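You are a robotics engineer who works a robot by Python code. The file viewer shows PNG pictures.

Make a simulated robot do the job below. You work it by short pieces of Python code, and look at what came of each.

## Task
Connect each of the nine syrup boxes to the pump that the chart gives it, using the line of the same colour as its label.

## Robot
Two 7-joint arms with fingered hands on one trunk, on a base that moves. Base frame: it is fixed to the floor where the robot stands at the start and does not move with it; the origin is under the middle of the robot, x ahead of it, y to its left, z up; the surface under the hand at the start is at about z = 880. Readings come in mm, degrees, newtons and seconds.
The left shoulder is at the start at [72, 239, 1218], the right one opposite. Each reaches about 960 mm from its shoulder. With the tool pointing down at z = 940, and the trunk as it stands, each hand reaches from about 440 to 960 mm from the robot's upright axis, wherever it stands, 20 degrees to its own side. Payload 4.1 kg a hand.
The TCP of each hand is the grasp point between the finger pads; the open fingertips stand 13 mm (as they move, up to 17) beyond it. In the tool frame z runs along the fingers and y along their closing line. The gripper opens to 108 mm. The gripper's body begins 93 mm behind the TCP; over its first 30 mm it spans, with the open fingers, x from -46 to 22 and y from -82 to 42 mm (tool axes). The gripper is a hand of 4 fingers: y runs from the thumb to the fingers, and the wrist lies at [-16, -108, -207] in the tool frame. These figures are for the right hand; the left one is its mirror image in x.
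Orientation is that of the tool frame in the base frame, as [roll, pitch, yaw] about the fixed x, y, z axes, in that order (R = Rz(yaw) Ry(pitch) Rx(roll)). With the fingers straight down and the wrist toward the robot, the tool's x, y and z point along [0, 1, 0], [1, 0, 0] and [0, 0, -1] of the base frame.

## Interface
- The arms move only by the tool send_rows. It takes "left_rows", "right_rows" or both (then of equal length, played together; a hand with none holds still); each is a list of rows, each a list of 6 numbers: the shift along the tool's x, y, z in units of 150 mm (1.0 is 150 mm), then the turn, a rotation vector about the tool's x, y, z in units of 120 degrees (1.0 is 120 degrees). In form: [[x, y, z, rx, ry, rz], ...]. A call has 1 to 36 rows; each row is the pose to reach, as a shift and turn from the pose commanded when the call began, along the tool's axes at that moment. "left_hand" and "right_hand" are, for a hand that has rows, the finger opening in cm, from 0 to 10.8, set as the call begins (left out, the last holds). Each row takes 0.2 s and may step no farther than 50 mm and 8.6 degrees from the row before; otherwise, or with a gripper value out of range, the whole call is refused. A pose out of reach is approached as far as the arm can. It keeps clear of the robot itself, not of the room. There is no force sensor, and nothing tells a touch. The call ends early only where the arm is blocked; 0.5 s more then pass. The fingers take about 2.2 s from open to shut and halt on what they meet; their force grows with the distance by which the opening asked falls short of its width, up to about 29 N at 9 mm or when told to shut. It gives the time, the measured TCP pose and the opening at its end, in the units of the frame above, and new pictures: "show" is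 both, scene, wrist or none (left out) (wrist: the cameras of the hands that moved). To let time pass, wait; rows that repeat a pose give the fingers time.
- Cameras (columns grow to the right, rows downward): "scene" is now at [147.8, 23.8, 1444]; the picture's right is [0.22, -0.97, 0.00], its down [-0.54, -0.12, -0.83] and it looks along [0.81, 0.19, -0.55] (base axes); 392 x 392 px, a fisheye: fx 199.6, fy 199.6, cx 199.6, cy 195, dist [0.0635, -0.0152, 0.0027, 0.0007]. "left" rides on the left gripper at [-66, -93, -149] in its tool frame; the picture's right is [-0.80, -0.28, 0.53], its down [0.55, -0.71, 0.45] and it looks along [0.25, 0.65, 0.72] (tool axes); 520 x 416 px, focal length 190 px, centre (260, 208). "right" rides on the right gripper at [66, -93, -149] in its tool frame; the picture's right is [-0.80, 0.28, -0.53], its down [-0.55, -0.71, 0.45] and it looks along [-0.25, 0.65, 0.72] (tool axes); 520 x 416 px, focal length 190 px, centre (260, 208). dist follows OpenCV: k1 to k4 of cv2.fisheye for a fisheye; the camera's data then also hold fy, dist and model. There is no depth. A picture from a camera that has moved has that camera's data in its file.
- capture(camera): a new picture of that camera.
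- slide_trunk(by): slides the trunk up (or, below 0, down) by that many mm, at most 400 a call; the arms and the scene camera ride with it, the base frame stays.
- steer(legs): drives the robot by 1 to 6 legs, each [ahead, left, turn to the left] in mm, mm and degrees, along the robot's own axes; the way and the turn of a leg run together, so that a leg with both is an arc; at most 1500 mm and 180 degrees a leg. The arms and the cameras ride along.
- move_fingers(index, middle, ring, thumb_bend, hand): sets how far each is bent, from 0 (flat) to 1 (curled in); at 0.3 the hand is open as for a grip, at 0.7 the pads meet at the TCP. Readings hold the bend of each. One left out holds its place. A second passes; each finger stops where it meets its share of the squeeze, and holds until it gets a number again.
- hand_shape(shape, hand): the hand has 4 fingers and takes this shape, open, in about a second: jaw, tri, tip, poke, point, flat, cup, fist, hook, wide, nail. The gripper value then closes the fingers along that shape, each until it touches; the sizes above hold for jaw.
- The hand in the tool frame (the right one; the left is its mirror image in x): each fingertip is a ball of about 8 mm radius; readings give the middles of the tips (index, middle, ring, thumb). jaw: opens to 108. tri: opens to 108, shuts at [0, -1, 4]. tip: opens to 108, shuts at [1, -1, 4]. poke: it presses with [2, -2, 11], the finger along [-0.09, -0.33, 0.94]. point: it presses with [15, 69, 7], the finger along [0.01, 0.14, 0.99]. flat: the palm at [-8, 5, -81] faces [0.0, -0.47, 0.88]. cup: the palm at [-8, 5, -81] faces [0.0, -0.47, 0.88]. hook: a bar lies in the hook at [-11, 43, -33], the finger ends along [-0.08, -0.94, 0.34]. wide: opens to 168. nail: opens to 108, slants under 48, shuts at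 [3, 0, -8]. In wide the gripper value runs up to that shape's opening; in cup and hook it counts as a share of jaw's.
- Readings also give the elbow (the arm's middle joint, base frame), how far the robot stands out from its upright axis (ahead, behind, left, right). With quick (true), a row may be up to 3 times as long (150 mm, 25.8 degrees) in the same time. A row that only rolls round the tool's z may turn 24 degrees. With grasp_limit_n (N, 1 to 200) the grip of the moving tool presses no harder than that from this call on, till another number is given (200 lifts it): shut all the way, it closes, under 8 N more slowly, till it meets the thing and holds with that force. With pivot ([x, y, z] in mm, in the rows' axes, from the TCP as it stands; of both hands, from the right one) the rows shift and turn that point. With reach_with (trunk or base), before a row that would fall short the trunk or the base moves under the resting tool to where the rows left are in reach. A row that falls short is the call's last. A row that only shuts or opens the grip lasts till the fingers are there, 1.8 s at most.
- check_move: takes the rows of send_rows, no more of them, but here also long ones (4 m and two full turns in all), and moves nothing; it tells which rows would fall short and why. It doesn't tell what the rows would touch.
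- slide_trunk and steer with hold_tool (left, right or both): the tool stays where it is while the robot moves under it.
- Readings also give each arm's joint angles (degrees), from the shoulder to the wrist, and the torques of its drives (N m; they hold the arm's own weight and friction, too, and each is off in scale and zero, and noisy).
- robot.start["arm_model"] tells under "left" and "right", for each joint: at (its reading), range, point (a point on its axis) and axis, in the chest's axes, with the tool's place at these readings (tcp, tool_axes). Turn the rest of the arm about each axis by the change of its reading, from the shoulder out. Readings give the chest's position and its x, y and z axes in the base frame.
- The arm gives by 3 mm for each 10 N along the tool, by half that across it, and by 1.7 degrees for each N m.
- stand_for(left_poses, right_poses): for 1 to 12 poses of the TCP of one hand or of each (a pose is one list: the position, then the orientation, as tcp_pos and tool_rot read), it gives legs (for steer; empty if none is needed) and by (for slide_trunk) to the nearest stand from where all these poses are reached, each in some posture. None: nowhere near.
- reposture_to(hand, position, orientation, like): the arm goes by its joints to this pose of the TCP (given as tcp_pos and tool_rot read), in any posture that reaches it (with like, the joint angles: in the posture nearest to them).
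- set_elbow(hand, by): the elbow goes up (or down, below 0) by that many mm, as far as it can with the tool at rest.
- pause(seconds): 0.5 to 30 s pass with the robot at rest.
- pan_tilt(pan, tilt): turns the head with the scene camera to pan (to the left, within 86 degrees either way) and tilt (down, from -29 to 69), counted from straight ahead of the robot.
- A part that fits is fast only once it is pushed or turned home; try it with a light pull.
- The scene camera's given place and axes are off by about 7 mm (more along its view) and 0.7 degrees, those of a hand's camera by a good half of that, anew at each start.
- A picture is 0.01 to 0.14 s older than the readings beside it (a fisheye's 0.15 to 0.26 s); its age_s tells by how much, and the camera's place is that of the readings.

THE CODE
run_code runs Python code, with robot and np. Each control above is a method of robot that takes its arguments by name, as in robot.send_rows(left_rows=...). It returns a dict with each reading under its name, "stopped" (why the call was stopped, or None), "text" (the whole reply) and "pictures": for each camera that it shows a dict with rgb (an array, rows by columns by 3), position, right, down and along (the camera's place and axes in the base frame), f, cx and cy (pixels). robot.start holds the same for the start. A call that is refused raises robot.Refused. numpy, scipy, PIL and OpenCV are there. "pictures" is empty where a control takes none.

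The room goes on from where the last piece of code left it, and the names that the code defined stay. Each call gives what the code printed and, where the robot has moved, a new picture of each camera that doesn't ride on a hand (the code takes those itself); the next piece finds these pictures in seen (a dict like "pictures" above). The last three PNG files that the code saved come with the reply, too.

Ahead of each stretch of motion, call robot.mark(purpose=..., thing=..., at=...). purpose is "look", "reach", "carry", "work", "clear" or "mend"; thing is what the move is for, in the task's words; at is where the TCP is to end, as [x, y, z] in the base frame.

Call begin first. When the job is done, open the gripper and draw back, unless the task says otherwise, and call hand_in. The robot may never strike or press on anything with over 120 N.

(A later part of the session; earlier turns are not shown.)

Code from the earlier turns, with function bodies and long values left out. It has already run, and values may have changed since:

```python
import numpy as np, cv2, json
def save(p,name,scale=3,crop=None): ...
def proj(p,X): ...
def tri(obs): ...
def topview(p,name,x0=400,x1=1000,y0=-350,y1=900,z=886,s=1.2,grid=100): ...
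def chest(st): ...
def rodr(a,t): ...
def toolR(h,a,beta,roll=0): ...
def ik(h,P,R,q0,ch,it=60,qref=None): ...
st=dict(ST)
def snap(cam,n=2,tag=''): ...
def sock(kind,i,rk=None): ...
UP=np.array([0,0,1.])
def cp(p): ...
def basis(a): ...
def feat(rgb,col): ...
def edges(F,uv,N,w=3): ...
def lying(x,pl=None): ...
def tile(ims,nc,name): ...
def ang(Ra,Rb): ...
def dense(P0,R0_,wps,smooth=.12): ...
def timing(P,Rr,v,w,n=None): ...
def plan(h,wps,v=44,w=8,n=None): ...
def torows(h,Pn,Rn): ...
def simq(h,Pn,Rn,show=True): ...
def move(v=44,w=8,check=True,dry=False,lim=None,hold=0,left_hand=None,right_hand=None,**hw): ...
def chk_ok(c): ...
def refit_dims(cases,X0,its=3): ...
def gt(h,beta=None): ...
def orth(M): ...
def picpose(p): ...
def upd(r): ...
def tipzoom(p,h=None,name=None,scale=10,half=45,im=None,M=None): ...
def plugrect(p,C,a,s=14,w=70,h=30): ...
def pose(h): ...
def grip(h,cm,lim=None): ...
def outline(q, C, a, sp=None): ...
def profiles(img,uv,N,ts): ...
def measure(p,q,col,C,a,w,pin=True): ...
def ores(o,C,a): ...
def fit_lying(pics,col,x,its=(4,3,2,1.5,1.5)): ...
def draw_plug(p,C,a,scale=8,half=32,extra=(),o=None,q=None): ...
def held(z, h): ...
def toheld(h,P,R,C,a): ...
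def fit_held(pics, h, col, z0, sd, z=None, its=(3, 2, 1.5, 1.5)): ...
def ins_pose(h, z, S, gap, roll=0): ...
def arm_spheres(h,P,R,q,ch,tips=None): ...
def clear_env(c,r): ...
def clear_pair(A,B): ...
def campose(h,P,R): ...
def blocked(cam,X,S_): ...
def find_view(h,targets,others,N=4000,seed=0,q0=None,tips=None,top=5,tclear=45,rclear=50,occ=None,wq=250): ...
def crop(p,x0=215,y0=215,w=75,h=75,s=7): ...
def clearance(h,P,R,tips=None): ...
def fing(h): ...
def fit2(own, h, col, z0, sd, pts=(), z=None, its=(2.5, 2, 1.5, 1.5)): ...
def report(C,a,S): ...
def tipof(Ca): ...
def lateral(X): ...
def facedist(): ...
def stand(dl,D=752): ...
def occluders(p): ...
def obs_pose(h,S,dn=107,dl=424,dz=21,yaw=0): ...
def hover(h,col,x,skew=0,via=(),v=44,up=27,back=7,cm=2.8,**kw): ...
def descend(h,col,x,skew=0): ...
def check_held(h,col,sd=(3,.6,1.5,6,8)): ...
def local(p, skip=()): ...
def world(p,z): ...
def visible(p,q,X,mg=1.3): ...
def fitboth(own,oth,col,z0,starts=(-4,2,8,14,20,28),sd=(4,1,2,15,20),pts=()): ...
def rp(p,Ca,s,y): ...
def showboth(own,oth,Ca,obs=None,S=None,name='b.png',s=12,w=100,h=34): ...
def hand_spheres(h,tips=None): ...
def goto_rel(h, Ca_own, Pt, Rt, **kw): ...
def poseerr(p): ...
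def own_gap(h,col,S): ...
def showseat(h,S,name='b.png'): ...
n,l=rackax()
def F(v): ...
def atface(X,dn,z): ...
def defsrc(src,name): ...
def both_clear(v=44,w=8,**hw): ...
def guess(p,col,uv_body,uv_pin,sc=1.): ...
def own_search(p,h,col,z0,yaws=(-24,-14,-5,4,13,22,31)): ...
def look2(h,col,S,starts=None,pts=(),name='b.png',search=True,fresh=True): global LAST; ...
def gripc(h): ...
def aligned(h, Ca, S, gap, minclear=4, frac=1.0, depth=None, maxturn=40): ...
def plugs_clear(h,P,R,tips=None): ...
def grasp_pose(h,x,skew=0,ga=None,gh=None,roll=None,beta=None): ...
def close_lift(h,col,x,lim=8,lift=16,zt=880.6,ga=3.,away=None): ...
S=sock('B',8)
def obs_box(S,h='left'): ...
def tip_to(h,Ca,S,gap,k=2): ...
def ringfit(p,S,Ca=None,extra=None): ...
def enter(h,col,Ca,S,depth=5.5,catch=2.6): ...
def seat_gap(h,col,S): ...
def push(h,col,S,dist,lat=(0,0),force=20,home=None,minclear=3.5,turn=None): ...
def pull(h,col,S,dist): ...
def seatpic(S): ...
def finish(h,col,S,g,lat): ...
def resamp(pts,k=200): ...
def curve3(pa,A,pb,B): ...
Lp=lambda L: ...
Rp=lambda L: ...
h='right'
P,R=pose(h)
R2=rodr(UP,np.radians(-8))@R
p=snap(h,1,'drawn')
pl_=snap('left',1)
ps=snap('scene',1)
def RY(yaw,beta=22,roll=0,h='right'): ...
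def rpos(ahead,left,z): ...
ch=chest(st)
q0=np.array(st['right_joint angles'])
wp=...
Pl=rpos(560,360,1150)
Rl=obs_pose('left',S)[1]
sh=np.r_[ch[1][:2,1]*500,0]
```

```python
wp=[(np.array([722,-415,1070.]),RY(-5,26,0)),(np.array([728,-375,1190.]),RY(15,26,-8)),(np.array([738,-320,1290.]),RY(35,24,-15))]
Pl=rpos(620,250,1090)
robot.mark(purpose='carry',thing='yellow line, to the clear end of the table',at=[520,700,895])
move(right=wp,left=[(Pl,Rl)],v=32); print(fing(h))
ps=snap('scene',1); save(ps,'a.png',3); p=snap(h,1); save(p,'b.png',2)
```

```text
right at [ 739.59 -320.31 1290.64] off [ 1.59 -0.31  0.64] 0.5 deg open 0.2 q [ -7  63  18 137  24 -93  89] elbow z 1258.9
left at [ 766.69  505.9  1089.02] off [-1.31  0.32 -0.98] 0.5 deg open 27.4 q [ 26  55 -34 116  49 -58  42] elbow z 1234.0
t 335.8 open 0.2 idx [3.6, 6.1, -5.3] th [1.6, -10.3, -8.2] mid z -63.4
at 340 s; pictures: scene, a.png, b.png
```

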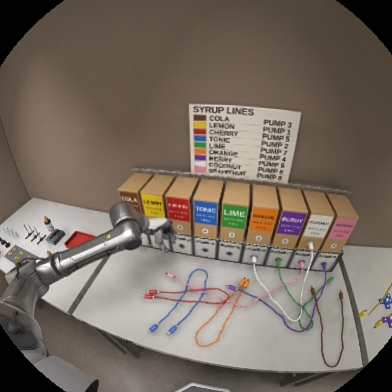

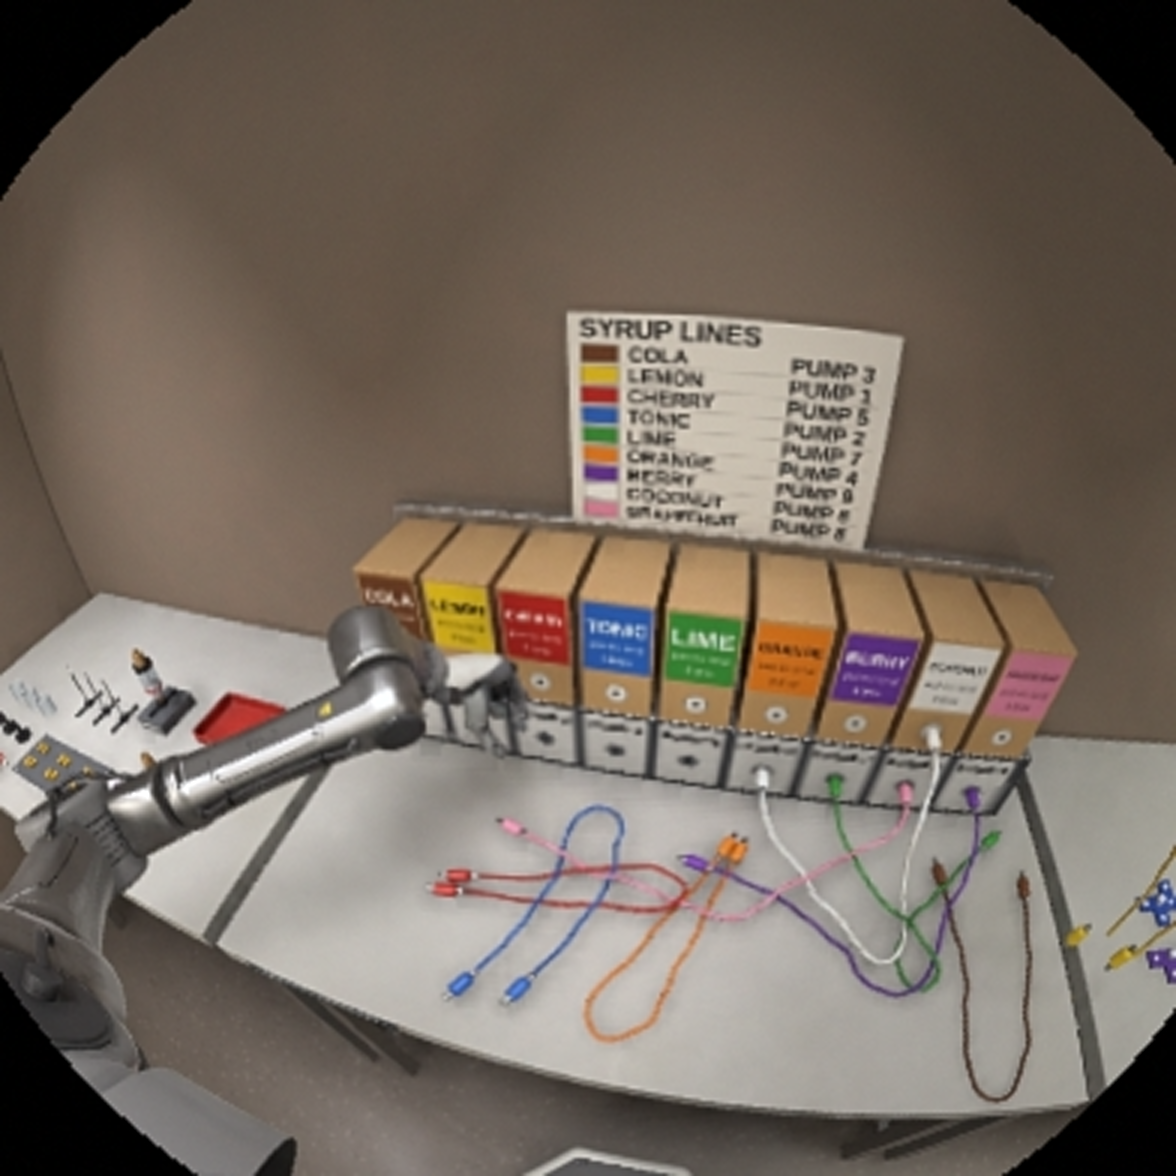

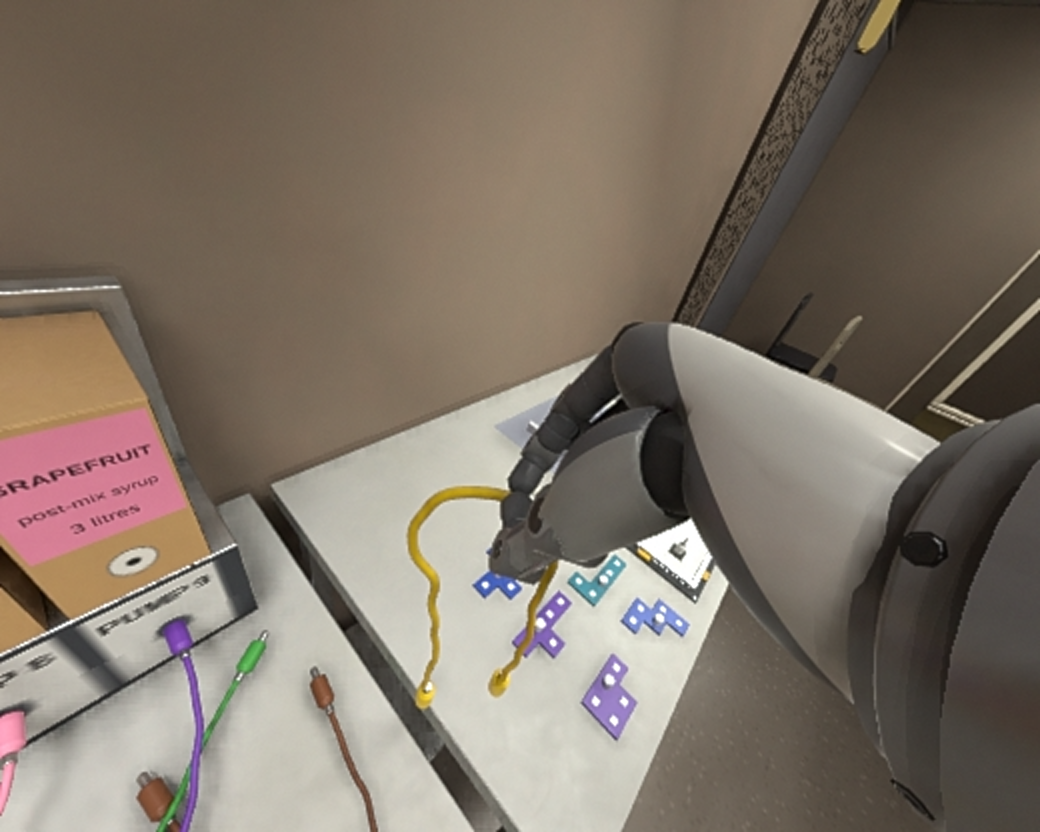

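```python
A_=tri([(cp(ps),1077/3-.33,937/3-.33),(cp(p),425/2,695/2)]); B_=tri([(cp(ps),1122/3-.33,957/3-.33),(cp(p),499/2,683/2)]); print(A_,B_)
```

```text
(array([ 787.3 , -334.06,  879.13]), [array([0.1, 0.1]), array([-0.3, -0.1])]) (array([ 745.79, -403.12,  897.37]), [array([1.2, 1.1]), array([-3. , -0.5])])
at 340 s; pictures: none, as the robot has not moved
```

```python
ps=snap('scene',2); p=snap(h,2)
tile([crop(ps,330,270,62,70,11),crop(p,190,300,80,70,11)],2,'a.png')
```

```text
at 346 s; pictures: a.png
```

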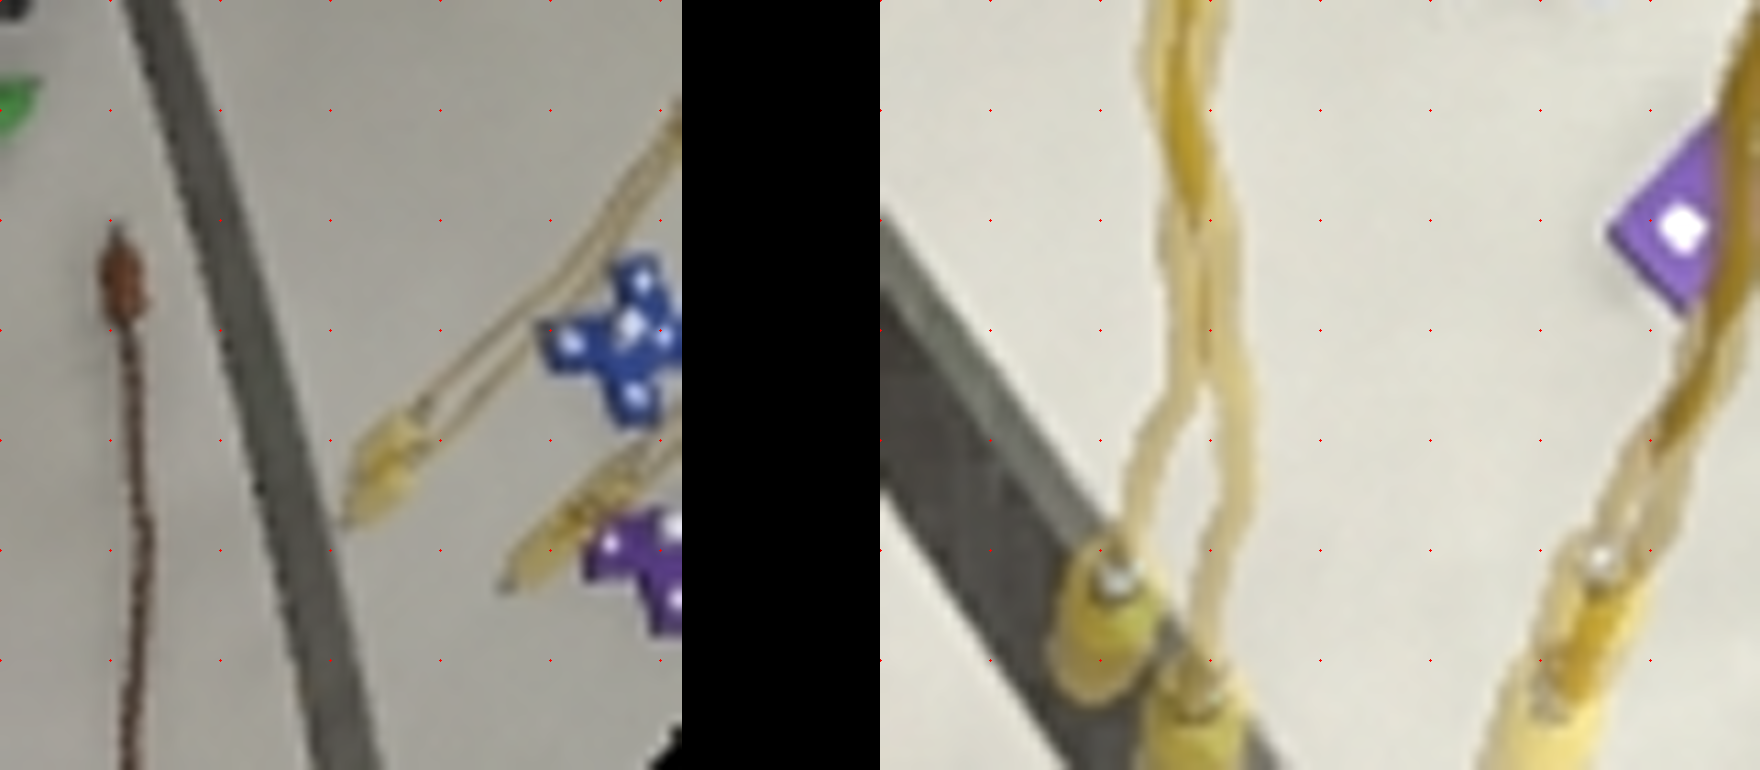

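```python
print(tri([(cp(ps),365,312.7),(cp(p),214.5,362.7)])[0],tri([(cp(ps),382,318),(cp(p),254,362)])[0])
stand(480,D=880)
ps=snap('scene',1); save(ps,'a.png',3)
wp=[(rpos(620,-300,1300),RY(60,22,-25)),(np.array([765,735,1285.]),RY(92,20,-28)),(np.array([765,738,1225.]),RY(92,20,-25))]
move(right=wp,v=30,dry=True); o=both_clear(right=wp,v=30)
```

```text
[ 743.93 -309.76  954.37] [ 696.28 -355.88 1000.8 ]
base [-5.9, 648.7, 7.5] face 877 t 354.1
24 rows every row is in reach
right fingertips at the last pose, as now bent (base frame): [[769.0, 741.0, 1233.0], [741.0, 709.0, 1275.0], [740.0, 690.0, 1275.0], [754.0, 739.0, 1228.0]]
0 [ 555.63  164.02 1291.47] [ -8.32  67.69  14.1  137.69  23.88 -90.32  94.54] 0 0 elbow [ 132.04   60.68 1283.25]
3 [ 584.73  246.72 1294.13] [  2.7   78.73  -6.4  140.58  20.69 -87.64 107.66] 0 0 elbow [ 182.11   50.33 1346.46]
6 [ 613.83  329.42 1296.78] [ 22.77  74.53 -27.   140.68  15.6  -92.05 107.43] 0 0 elbow [ 256.97   78.22 1335.55]
9 [ 643.02  412.1  1299.13] [ 36.08  64.64 -39.08 137.27  10.43 -95.19 102.62] 0 0 elbow [ 325.85  127.66 1309.22]
12 [ 673.62  494.25 1296.83] [ 43.99  55.29 -45.63 130.8    7.71 -92.48  97.84] 0 0 elbow [ 375.45  181.66 1291.81]
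15 [ 704.71  576.17 1292.81] [ 49.66  46.69 -49.51 122.11   6.77 -86.12  93.17] 0 0 elbow [ 411.47  236.95 1281.99]
18 [ 735.81  658.09 1288.77] [ 54.57  38.48 -52.02 111.4    7.06 -77.48  88.29] 0 0 elbow [ 438.39  294.3  1279.19]
21 [ 763.45  732.   1263.83] [ 57.43  30.5  -53.99  98.83   7.68 -67.04  83.76] 0 0 elbow [ 451.54  349.35 1272.34]
23 [ 765.  738. 1225.] [ 54.71  28.19 -54.01  95.6    6.31 -64.4   83.  ] 0 0 elbow [ 442.34  357.71 1251.07]
arms, rack, table, plugs: [[358, 358, 358, 358, 358, 358, 357, 357, 357, 356, 356, 356, 356, 356, 356, 347, 330, 313, 298, 283, 269, 254, 243, 240], [373, 360, 346, 333, 320, 307, 295, 282, 269, 256, 243, 230, 216, 202, 189, 175, 162, 149, 136, 124, 110, 91, 78, 76], [406, 406, 406, 406, 406, 407, 407, 407, 405, 390, 378, 367, 359, 352, 346, 342, 339, 338, 337, 338, 338, 330, 316, 309], [467, 471, 473, 470, 468, 469, 471, 475, 481, 488, 496, 504, 511, 519, 529, 532, 525, 520, 516, 515, 515, 515, 513, 512]]
at 358 s; pictures: scene, a.png
```

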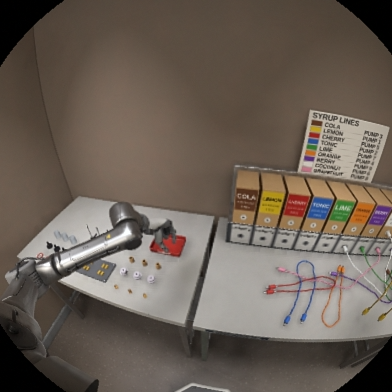

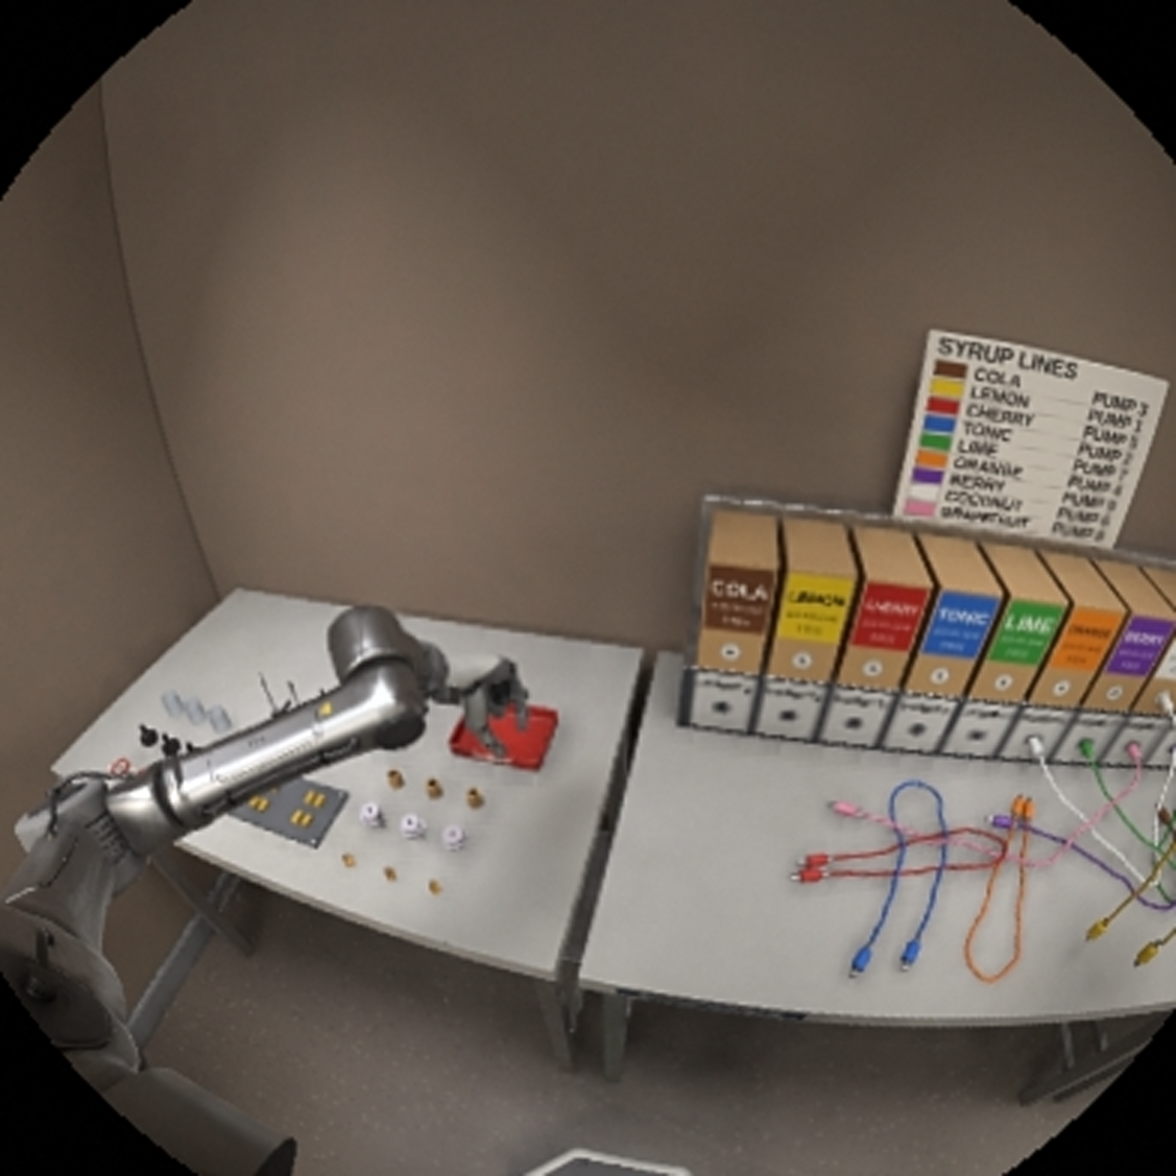

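```python
wp=[(rpos(620,-300,1300),RY(60,22,-25)),(np.array([760,690,1290.]),RY(90,20,-28)),(np.array([772,730,1268.]),RY(94,20,-26))]
move(right=wp,v=28)
wp=[(np.array([760,730,1225.]),RY(94,20,-22)),(np.array([700,726,1120.]),RY(94,20,-14)),(np.array([610,718,1000.]),RY(94,20,-6)),(np.array([520,708,905.]),RY(94,22,0)),(np.array([505,706,889.]),RY(94,22,0))]
move(right=wp,v=24)
ps=snap('scene',1); topview(cp(ps),'c.png',x0=350,x1=950,y0=100,y1=950,s=1.6); p=snap(h,1); save(p,'b.png',2)
```

```text
right at [ 772.42  731.2  1267.33] off [ 0.42  1.2  -0.67] 0.3 deg open 0.2 q [ 56  30 -50  99  10 -66  78] elbow z 1265.6
right at [505.14 701.83 890.14] off [ 0.14 -4.17  1.14] 0.3 deg open 0.2 q [ 18  26 -64 103  -6 -58  89] elbow z 1094.1
at 376 s; pictures: scene, c.png, b.png
```

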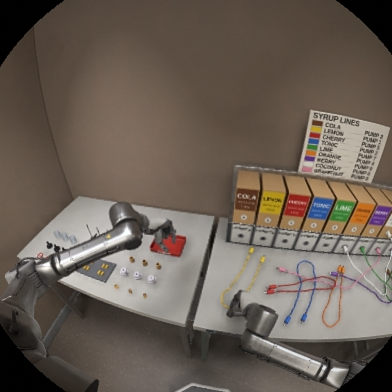

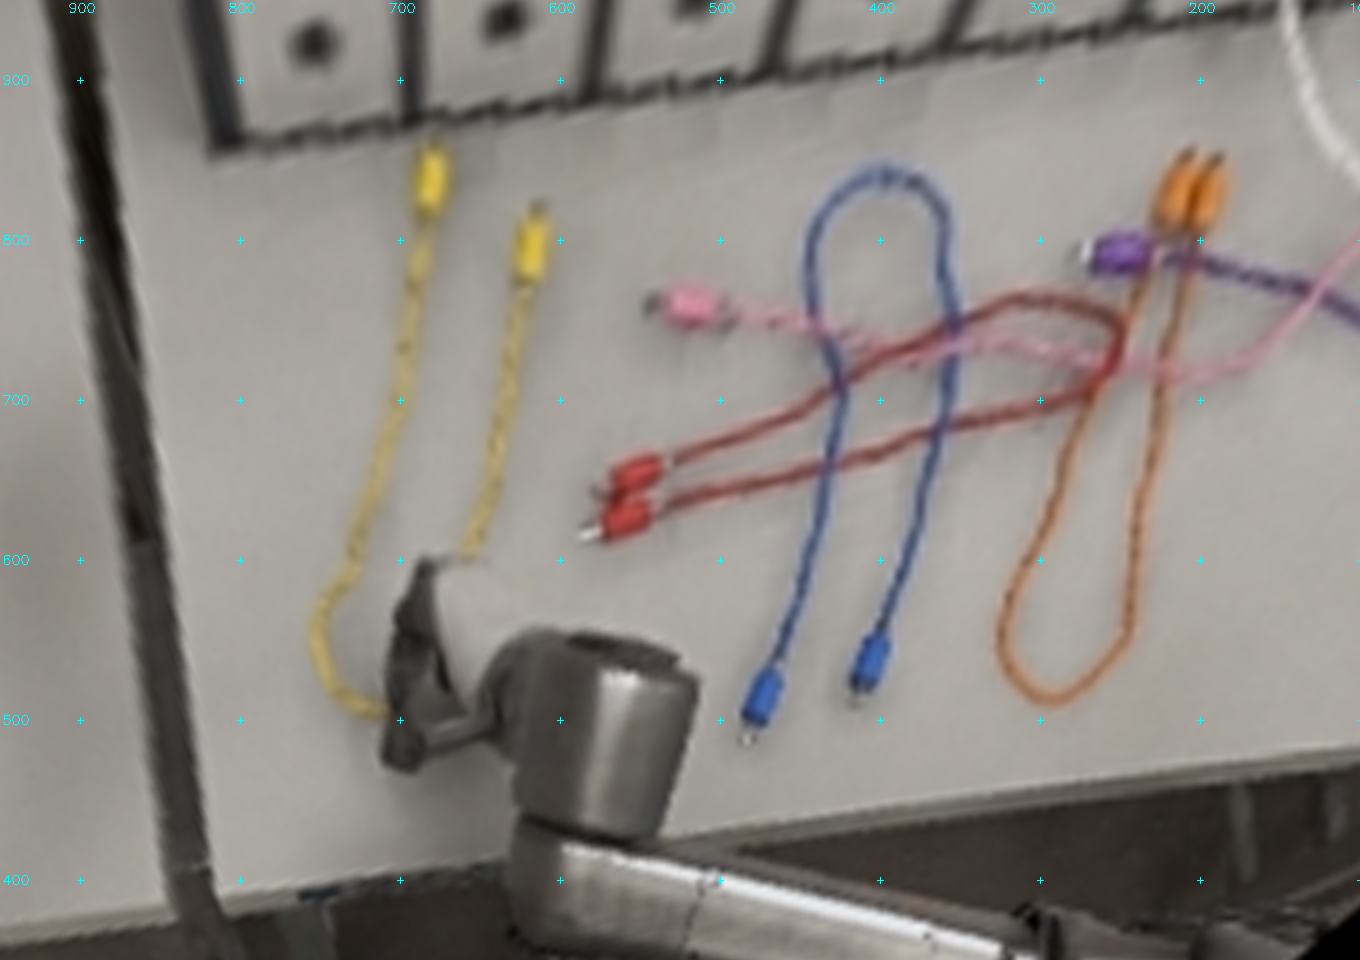

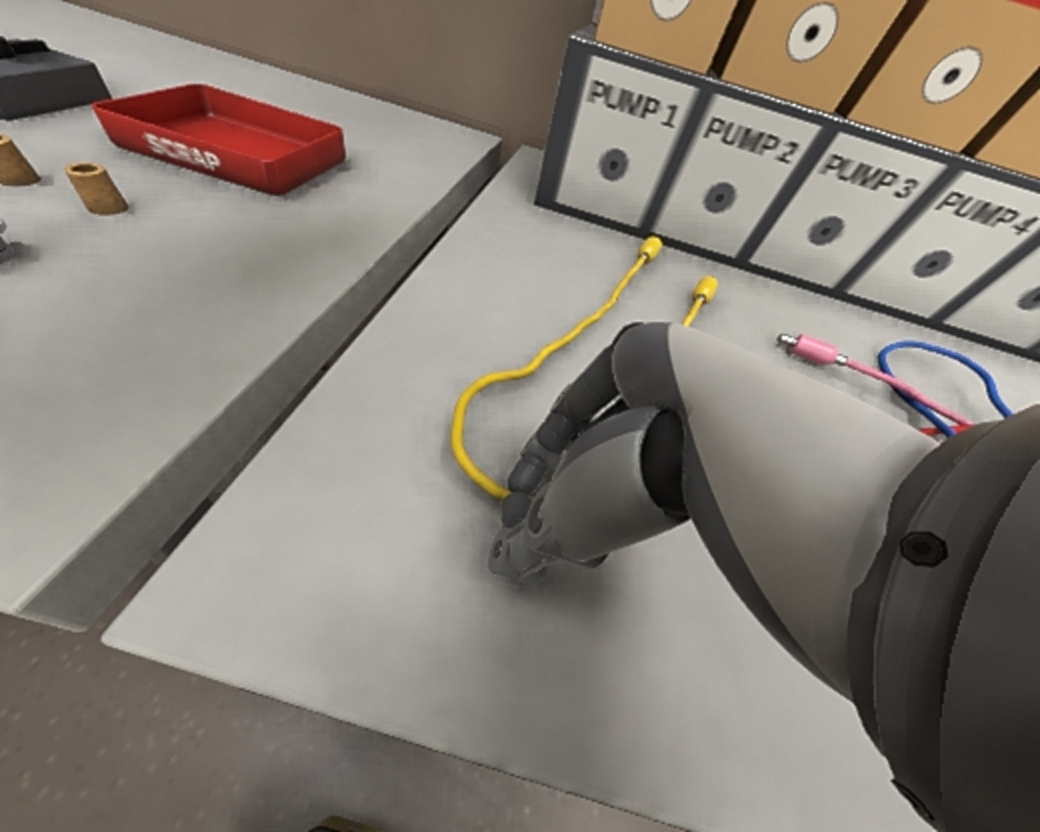

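```python
P,R=pose(h); xk=guess(p,'pink',(817,350),(783,339),2)
move(right=[(np.array([462,700,888.]),R)],v=14)
robot.mark(purpose='clear',thing='yellow line',at=[470,700,930])
grip(h,2.8)
col='pink'; x=xk; Pg,Rg=grasp_pose(h,x,0); P,R=pose(h)
robot.mark(purpose='reach',thing='pink line, plug for the grapefruit box',at=F(Pg))
x,im,p=hover(h,col,x,0,via=[(P+UP*45,R),(np.r_[(P[:2]+Pg[:2])/2,950],Rg)],v=40)
ps=snap('scene',1); topview(cp(ps),'c.png',x0=350,x1=950,y0=100,y1=950,s=1.2); tile([im],1,'a.png'); save(p,'b.png',2)
```

```text
pink [756.09 520.07  85.18] rms 0.51 lateral [-227.  737.] face 139
right at [462.7  699.72 887.27] off [ 0.7  -0.28 -0.73] 0.1 deg open 0.2 q [ 14  26 -66 106 -11 -60  90] elbow z 1081.6
right opening 28.9 tips [[1.5, 22.4, -7.9], [-9.3, -4.1, -51.3], [-27.5, -8.4, -59.9], [-0.9, -23.0, -9.1]] t 378.1
right at [754.13 510.24 907.49] off [-1.12  0.14  0.89] 0.1 deg open 28.9 q [ 34  40 -57  74  31 -24  78] elbow z 1190.0
plug [753.1  520.88  79.68] rms 0.67 moved [-2.99  0.81 -5.5 ]
at 381 s; pictures: scene, c.png, a.png, b.png
```

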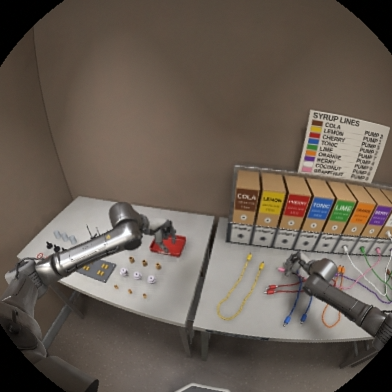

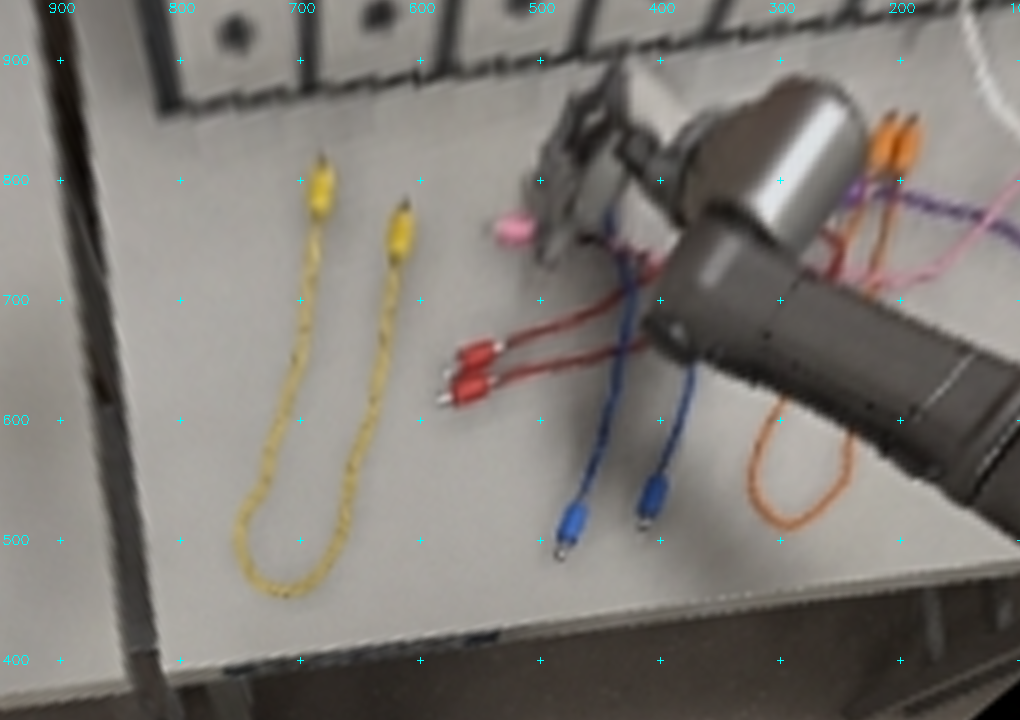

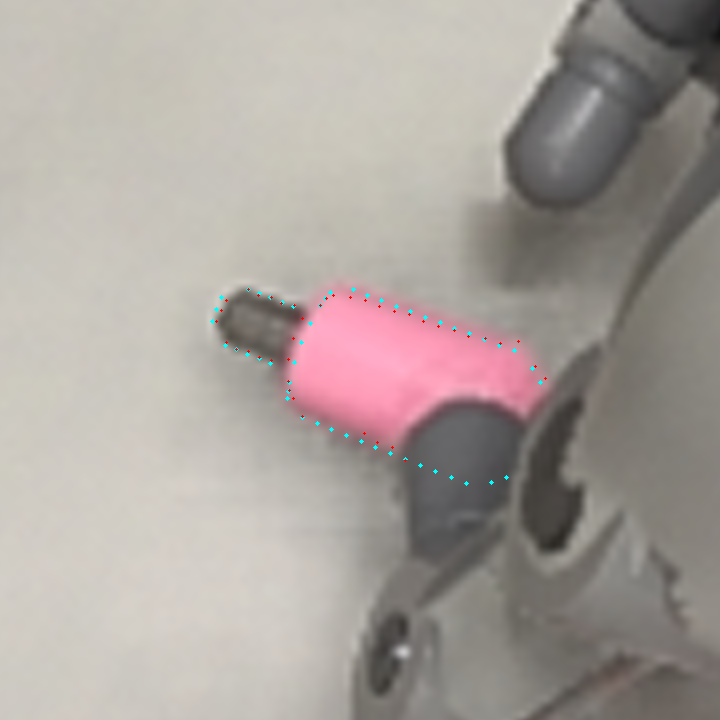

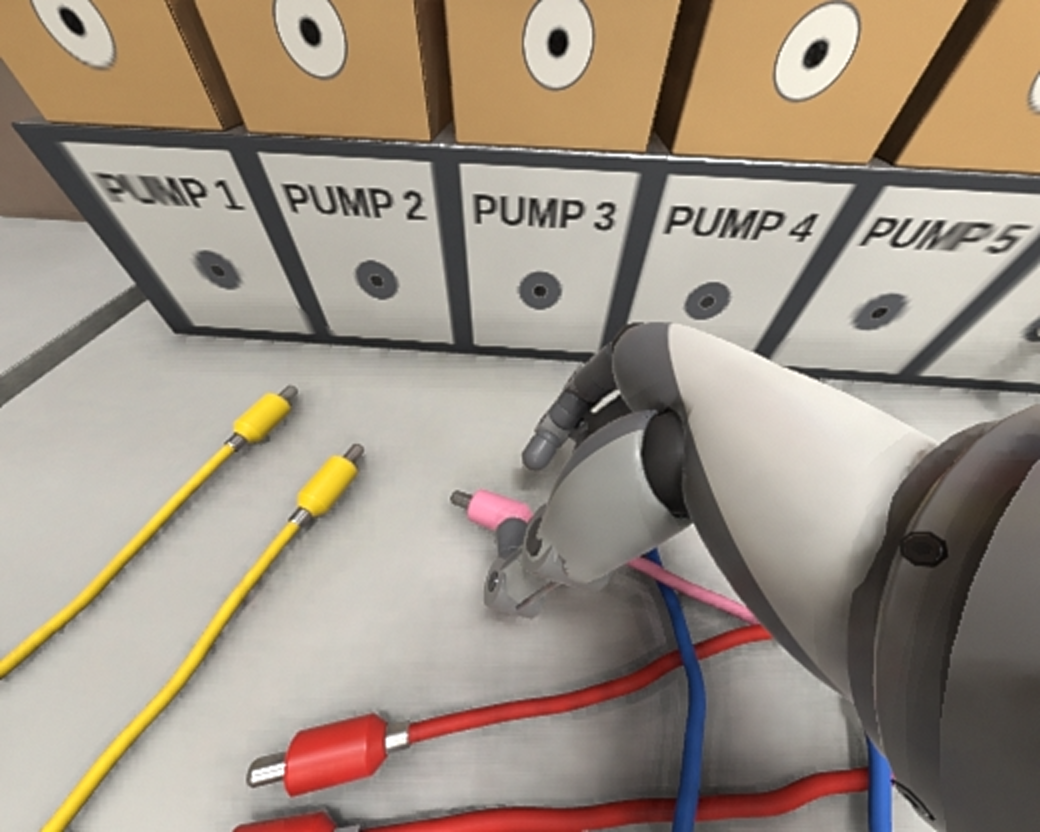

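```python
def pick(h,col,x,skew=0,beta=None,away=None,lim=10,off=None):
    Pg,Rg=grasp_pose(h,x,skew,beta=beta); move(**{h:[(Pg+(0 if off is None else off),Rg)]},v=11)
    p=snap(h,1,'at '+col); x2,e,obs=fit_lying([p],col,x); z=toheld(h,*pose(h),*lying(x2)); print('plug',x2,'rms %.2f'%e,'in tool',z)
    im1=draw_plug(p,*lying(x2),7,34,o=obs[0]); tile([im1],1,'a.png')
    assert abs(z[1])<4.5 and abs(z[0]-3)<5 and z[2]>5
    ims=close_lift(h,col,x2,away=away,lim=lim); tile([im1]+[cv2.resize(i,im1.shape[1::-1]) for i in ims],3,'a.png'); return x2
x=pick(h,col,x)
```

```text
right at [751.45 517.99 880.92] off [-1.11  0.06  1.32] 0.4 deg open 29.6 q [ 30  34 -51  69  21 -26  82] elbow z 1158.6
plug [750.75 520.85  78.36] rms 0.58 in tool [ 2.64 -1.17  8.3   1.52  0.37]
[752.93 519.42 880.83] t 384.2 open 13.8 idx [1.9, 14.5, -7.5] th [0.8, -14.6, -8.5] mid z -58.0
lay [ 0.97 -2.38  8.38  1.47  0.32] gripped [ 2.54 -0.5   8.39 -1.18 -0.8 ] 0.55
right at [751.69 519.73 894.97] off [-1.24  0.31 -1.86] 0.2 deg open 12.2 q [ 30  35 -51  72  21 -29  82] elbow z 1156.4
t 386.2 open 12.2 idx [2.3, 14.2, -7.5] th [0.8, -14.6, -8.5] mid z -61.2
lifted [ 2.79 -0.52  8.64  1.41 -1.86] 0.26
at 386 s; pictures: scene, a.png
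```

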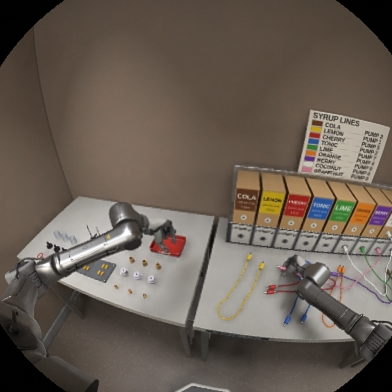

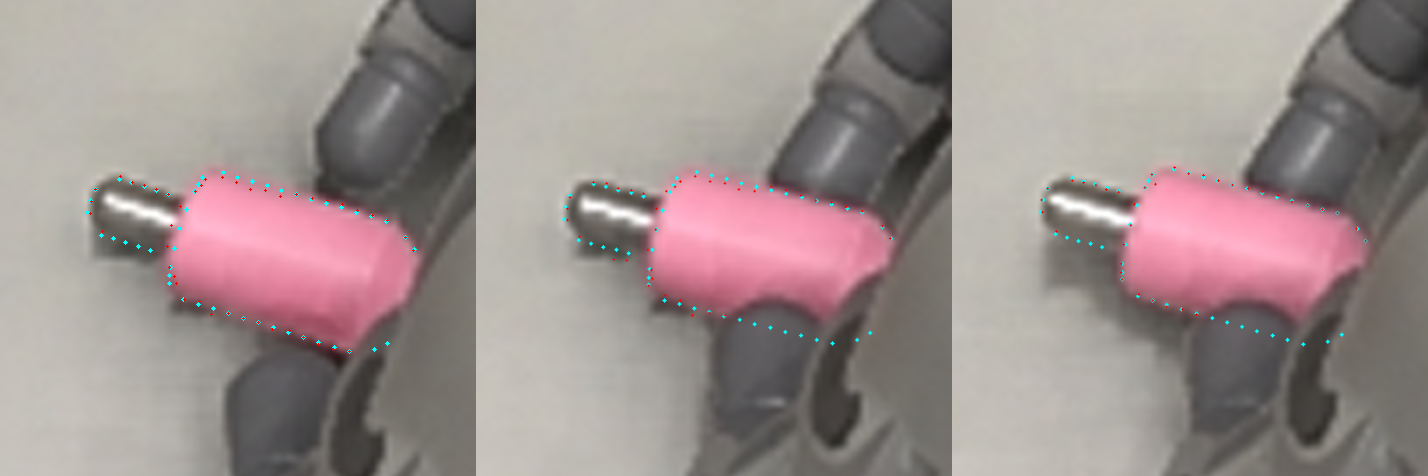

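```python
S=sock('B',9); robot.mark(purpose='carry',thing='pink line to the grapefruit box',at=F(S-n*45))
move(right=[(np.array([795,512,900.]),RY(72,32)),(np.array([832,492,915.]),RY(62,32))],v=16); print(fing(h))
p=snap(h,1); ps=snap('scene',1); topview(cp(ps),'c.png',x0=450,x1=950,y0=0,y1=700,s=1.8); save(p,'b.png',2)
```

```text
right at [834.86 492.89 914.46] off [ 2.86  0.89 -0.54] 0.2 deg open 12.2 q [ 36  27 -42  57  12 -34  93] elbow z 1160.5
t 388.3 open 12.2 idx [2.3, 14.2, -7.5] th [0.8, -14.6, -8.5] mid z -61.2
at 390 s; pictures: scene, c.png, b.png
```

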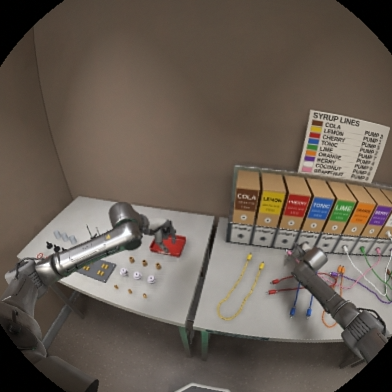

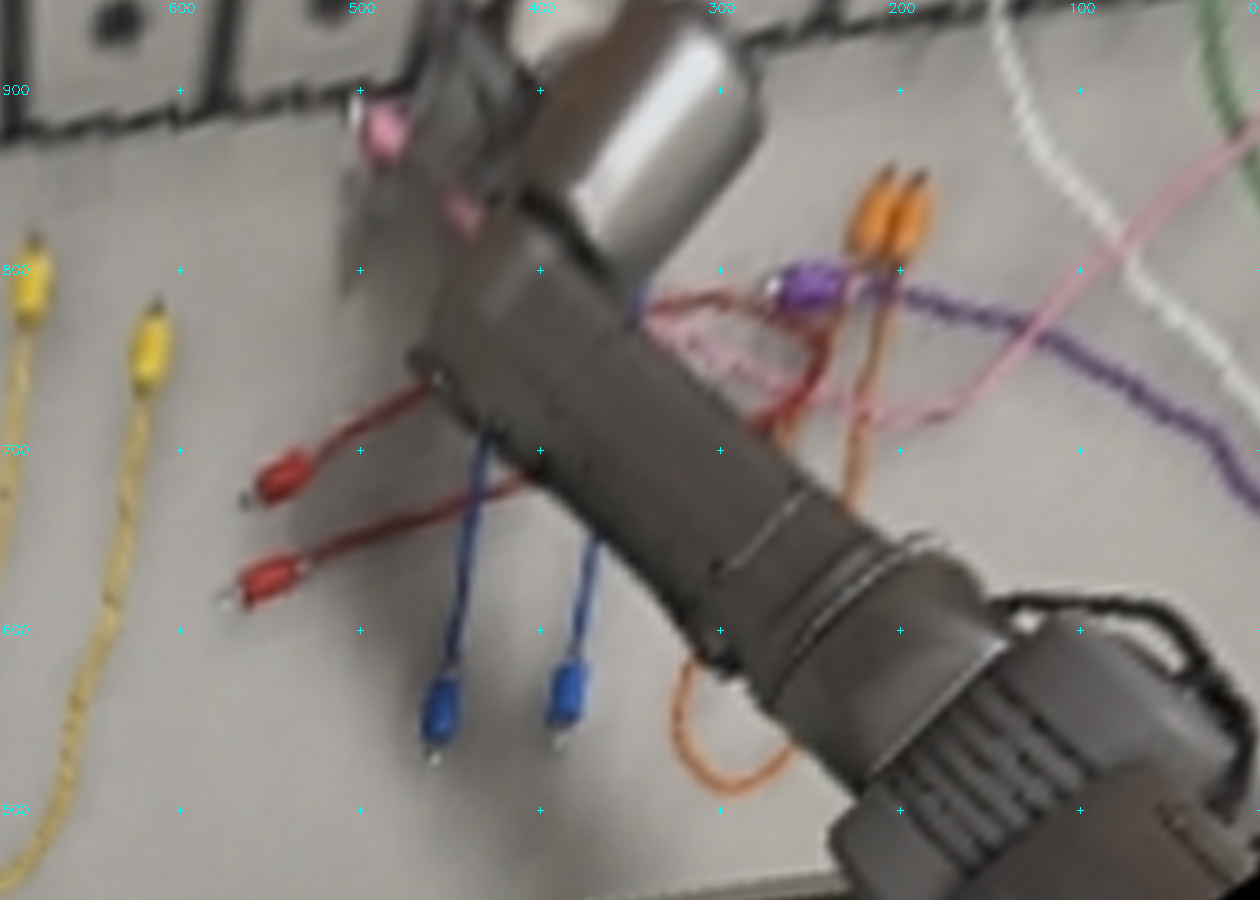

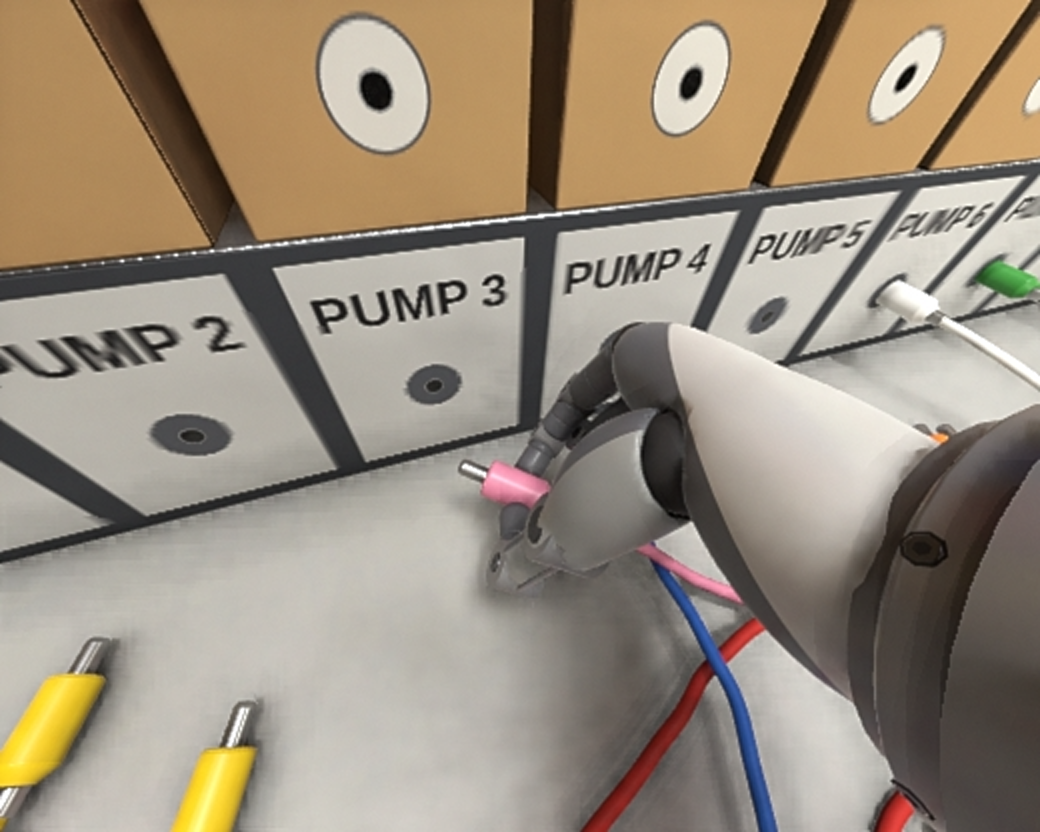

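```python
wp=[(np.array([815,460,975.]),RY(50,32,5)),(np.array([770,350,1060.]),RY(20,32,40)),(rpos(640,-540,1085),RY(-8,34,80))]
o=both_clear(right=wp,v=32)
move(right=wp,v=32,right_hand=0,lim=13); print(fing(h))
p=snap(h,1); ps=snap('scene',1); topview(cp(ps),'c.png',x0=450,x1=950,y0=0,y1=700,s=1.8); save(p,'b.png',2)
```

```text
arms, rack, table, plugs: [[357, 357, 357, 357, 357, 357, 357, 357, 357, 357, 357, 357, 357, 357, 358, 358], [37, 49, 62, 75, 87, 99, 112, 125, 140, 156, 171, 185, 199, 213, 227, 231], [48, 72, 94, 110, 123, 135, 146, 155, 161, 163, 163, 163, 163, 163, 164, 165], [222, 220, 216, 210, 206, 200, 195, 193, 190, 188, 188, 192, 199, 208, 219, 223]]
right at [ 701.84  196.86 1085.74] off [-1.49  1.08  0.74] 0.2 deg open 10.9 q [ 11  42  18  88  70 -78 128] elbow z 1159.9
t 400.3 open 10.9 idx [1.9, 12.7, -7.7] th [0.6, -13.7, -8.3] mid z -62.1
at 401 s; pictures: scene, c.png, b.png
```

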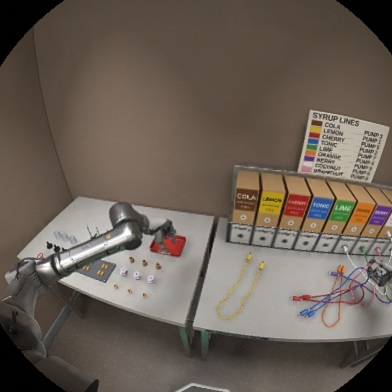

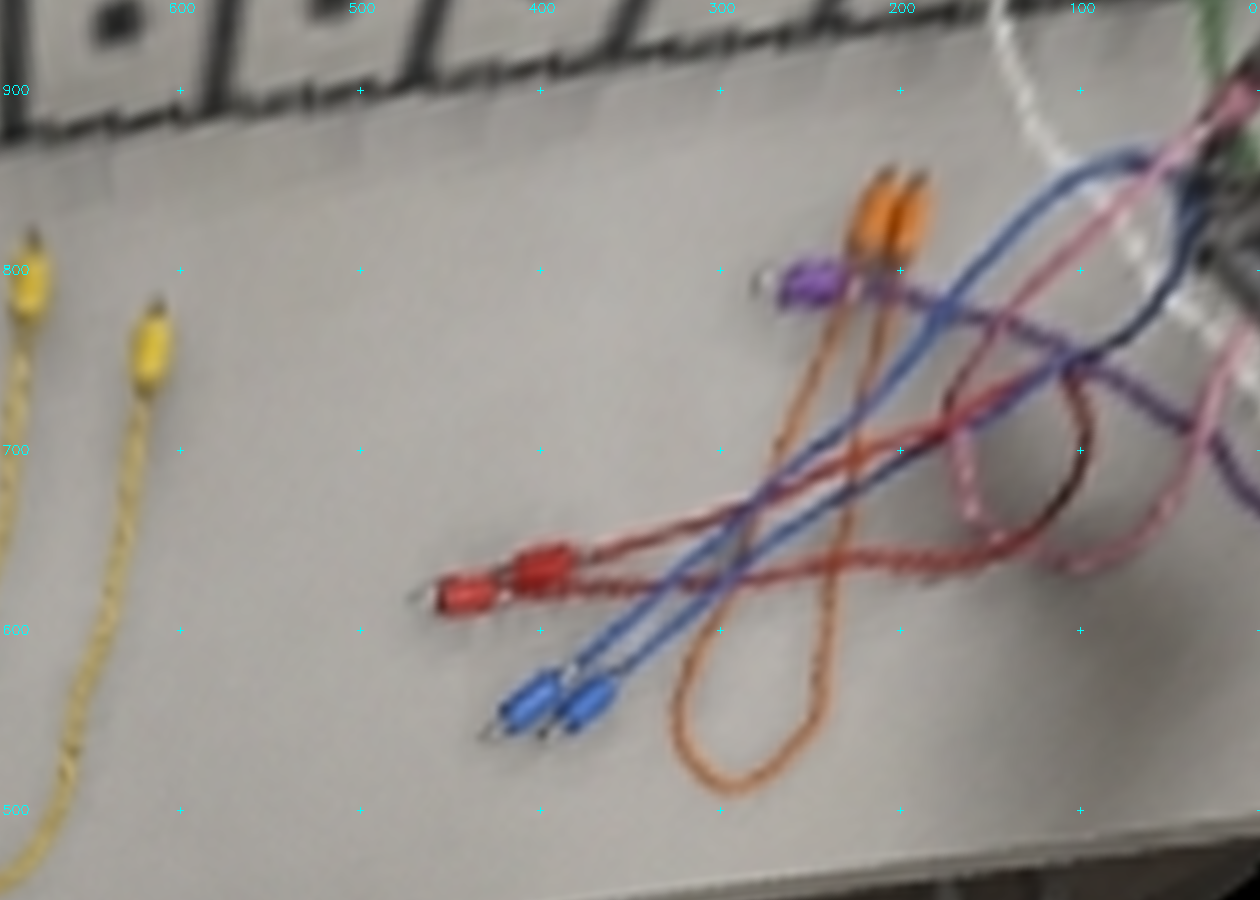

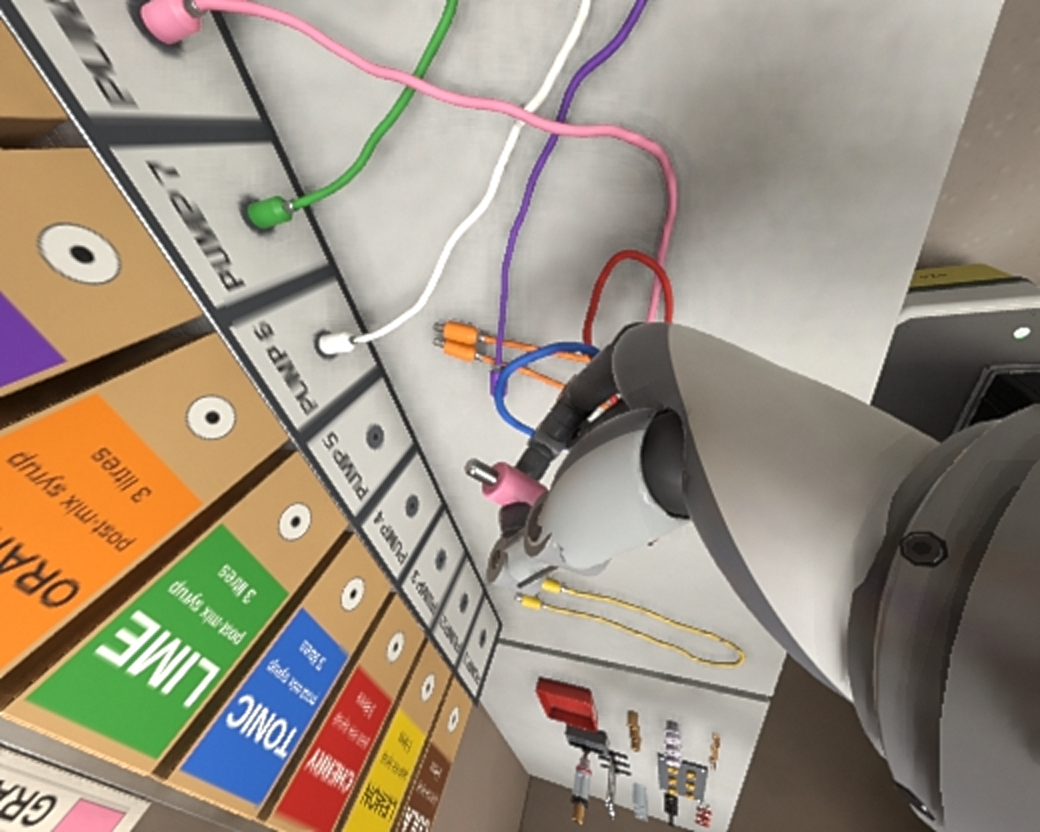

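```python
ps=snap('scene',3); p=snap(h,2)
tile([crop(ps,290,245,102,90,14)],1,'a.png'); tile([crop(p,220,110,150,130,9)],1,'b.png')
q=cp(ps); u=proj(q,np.array([862,70,886.])); print(tri([(q,*u),(cp(p),252,192)]))
u=proj(q,np.array([700,97,886.])); print(tri([(q,*u),(cp(p),315,127)]))
```

```text
(array([ 732.82,  177.08, 1017.64]), [array([0.1, 0.7]), array([-2.3,  1.2])])
(array([667.79, 125.22, 924.65]), [array([0.4, 0.7]), array([-2.7,  1.9])])
at 401 s; pictures: a.png, b.png
```

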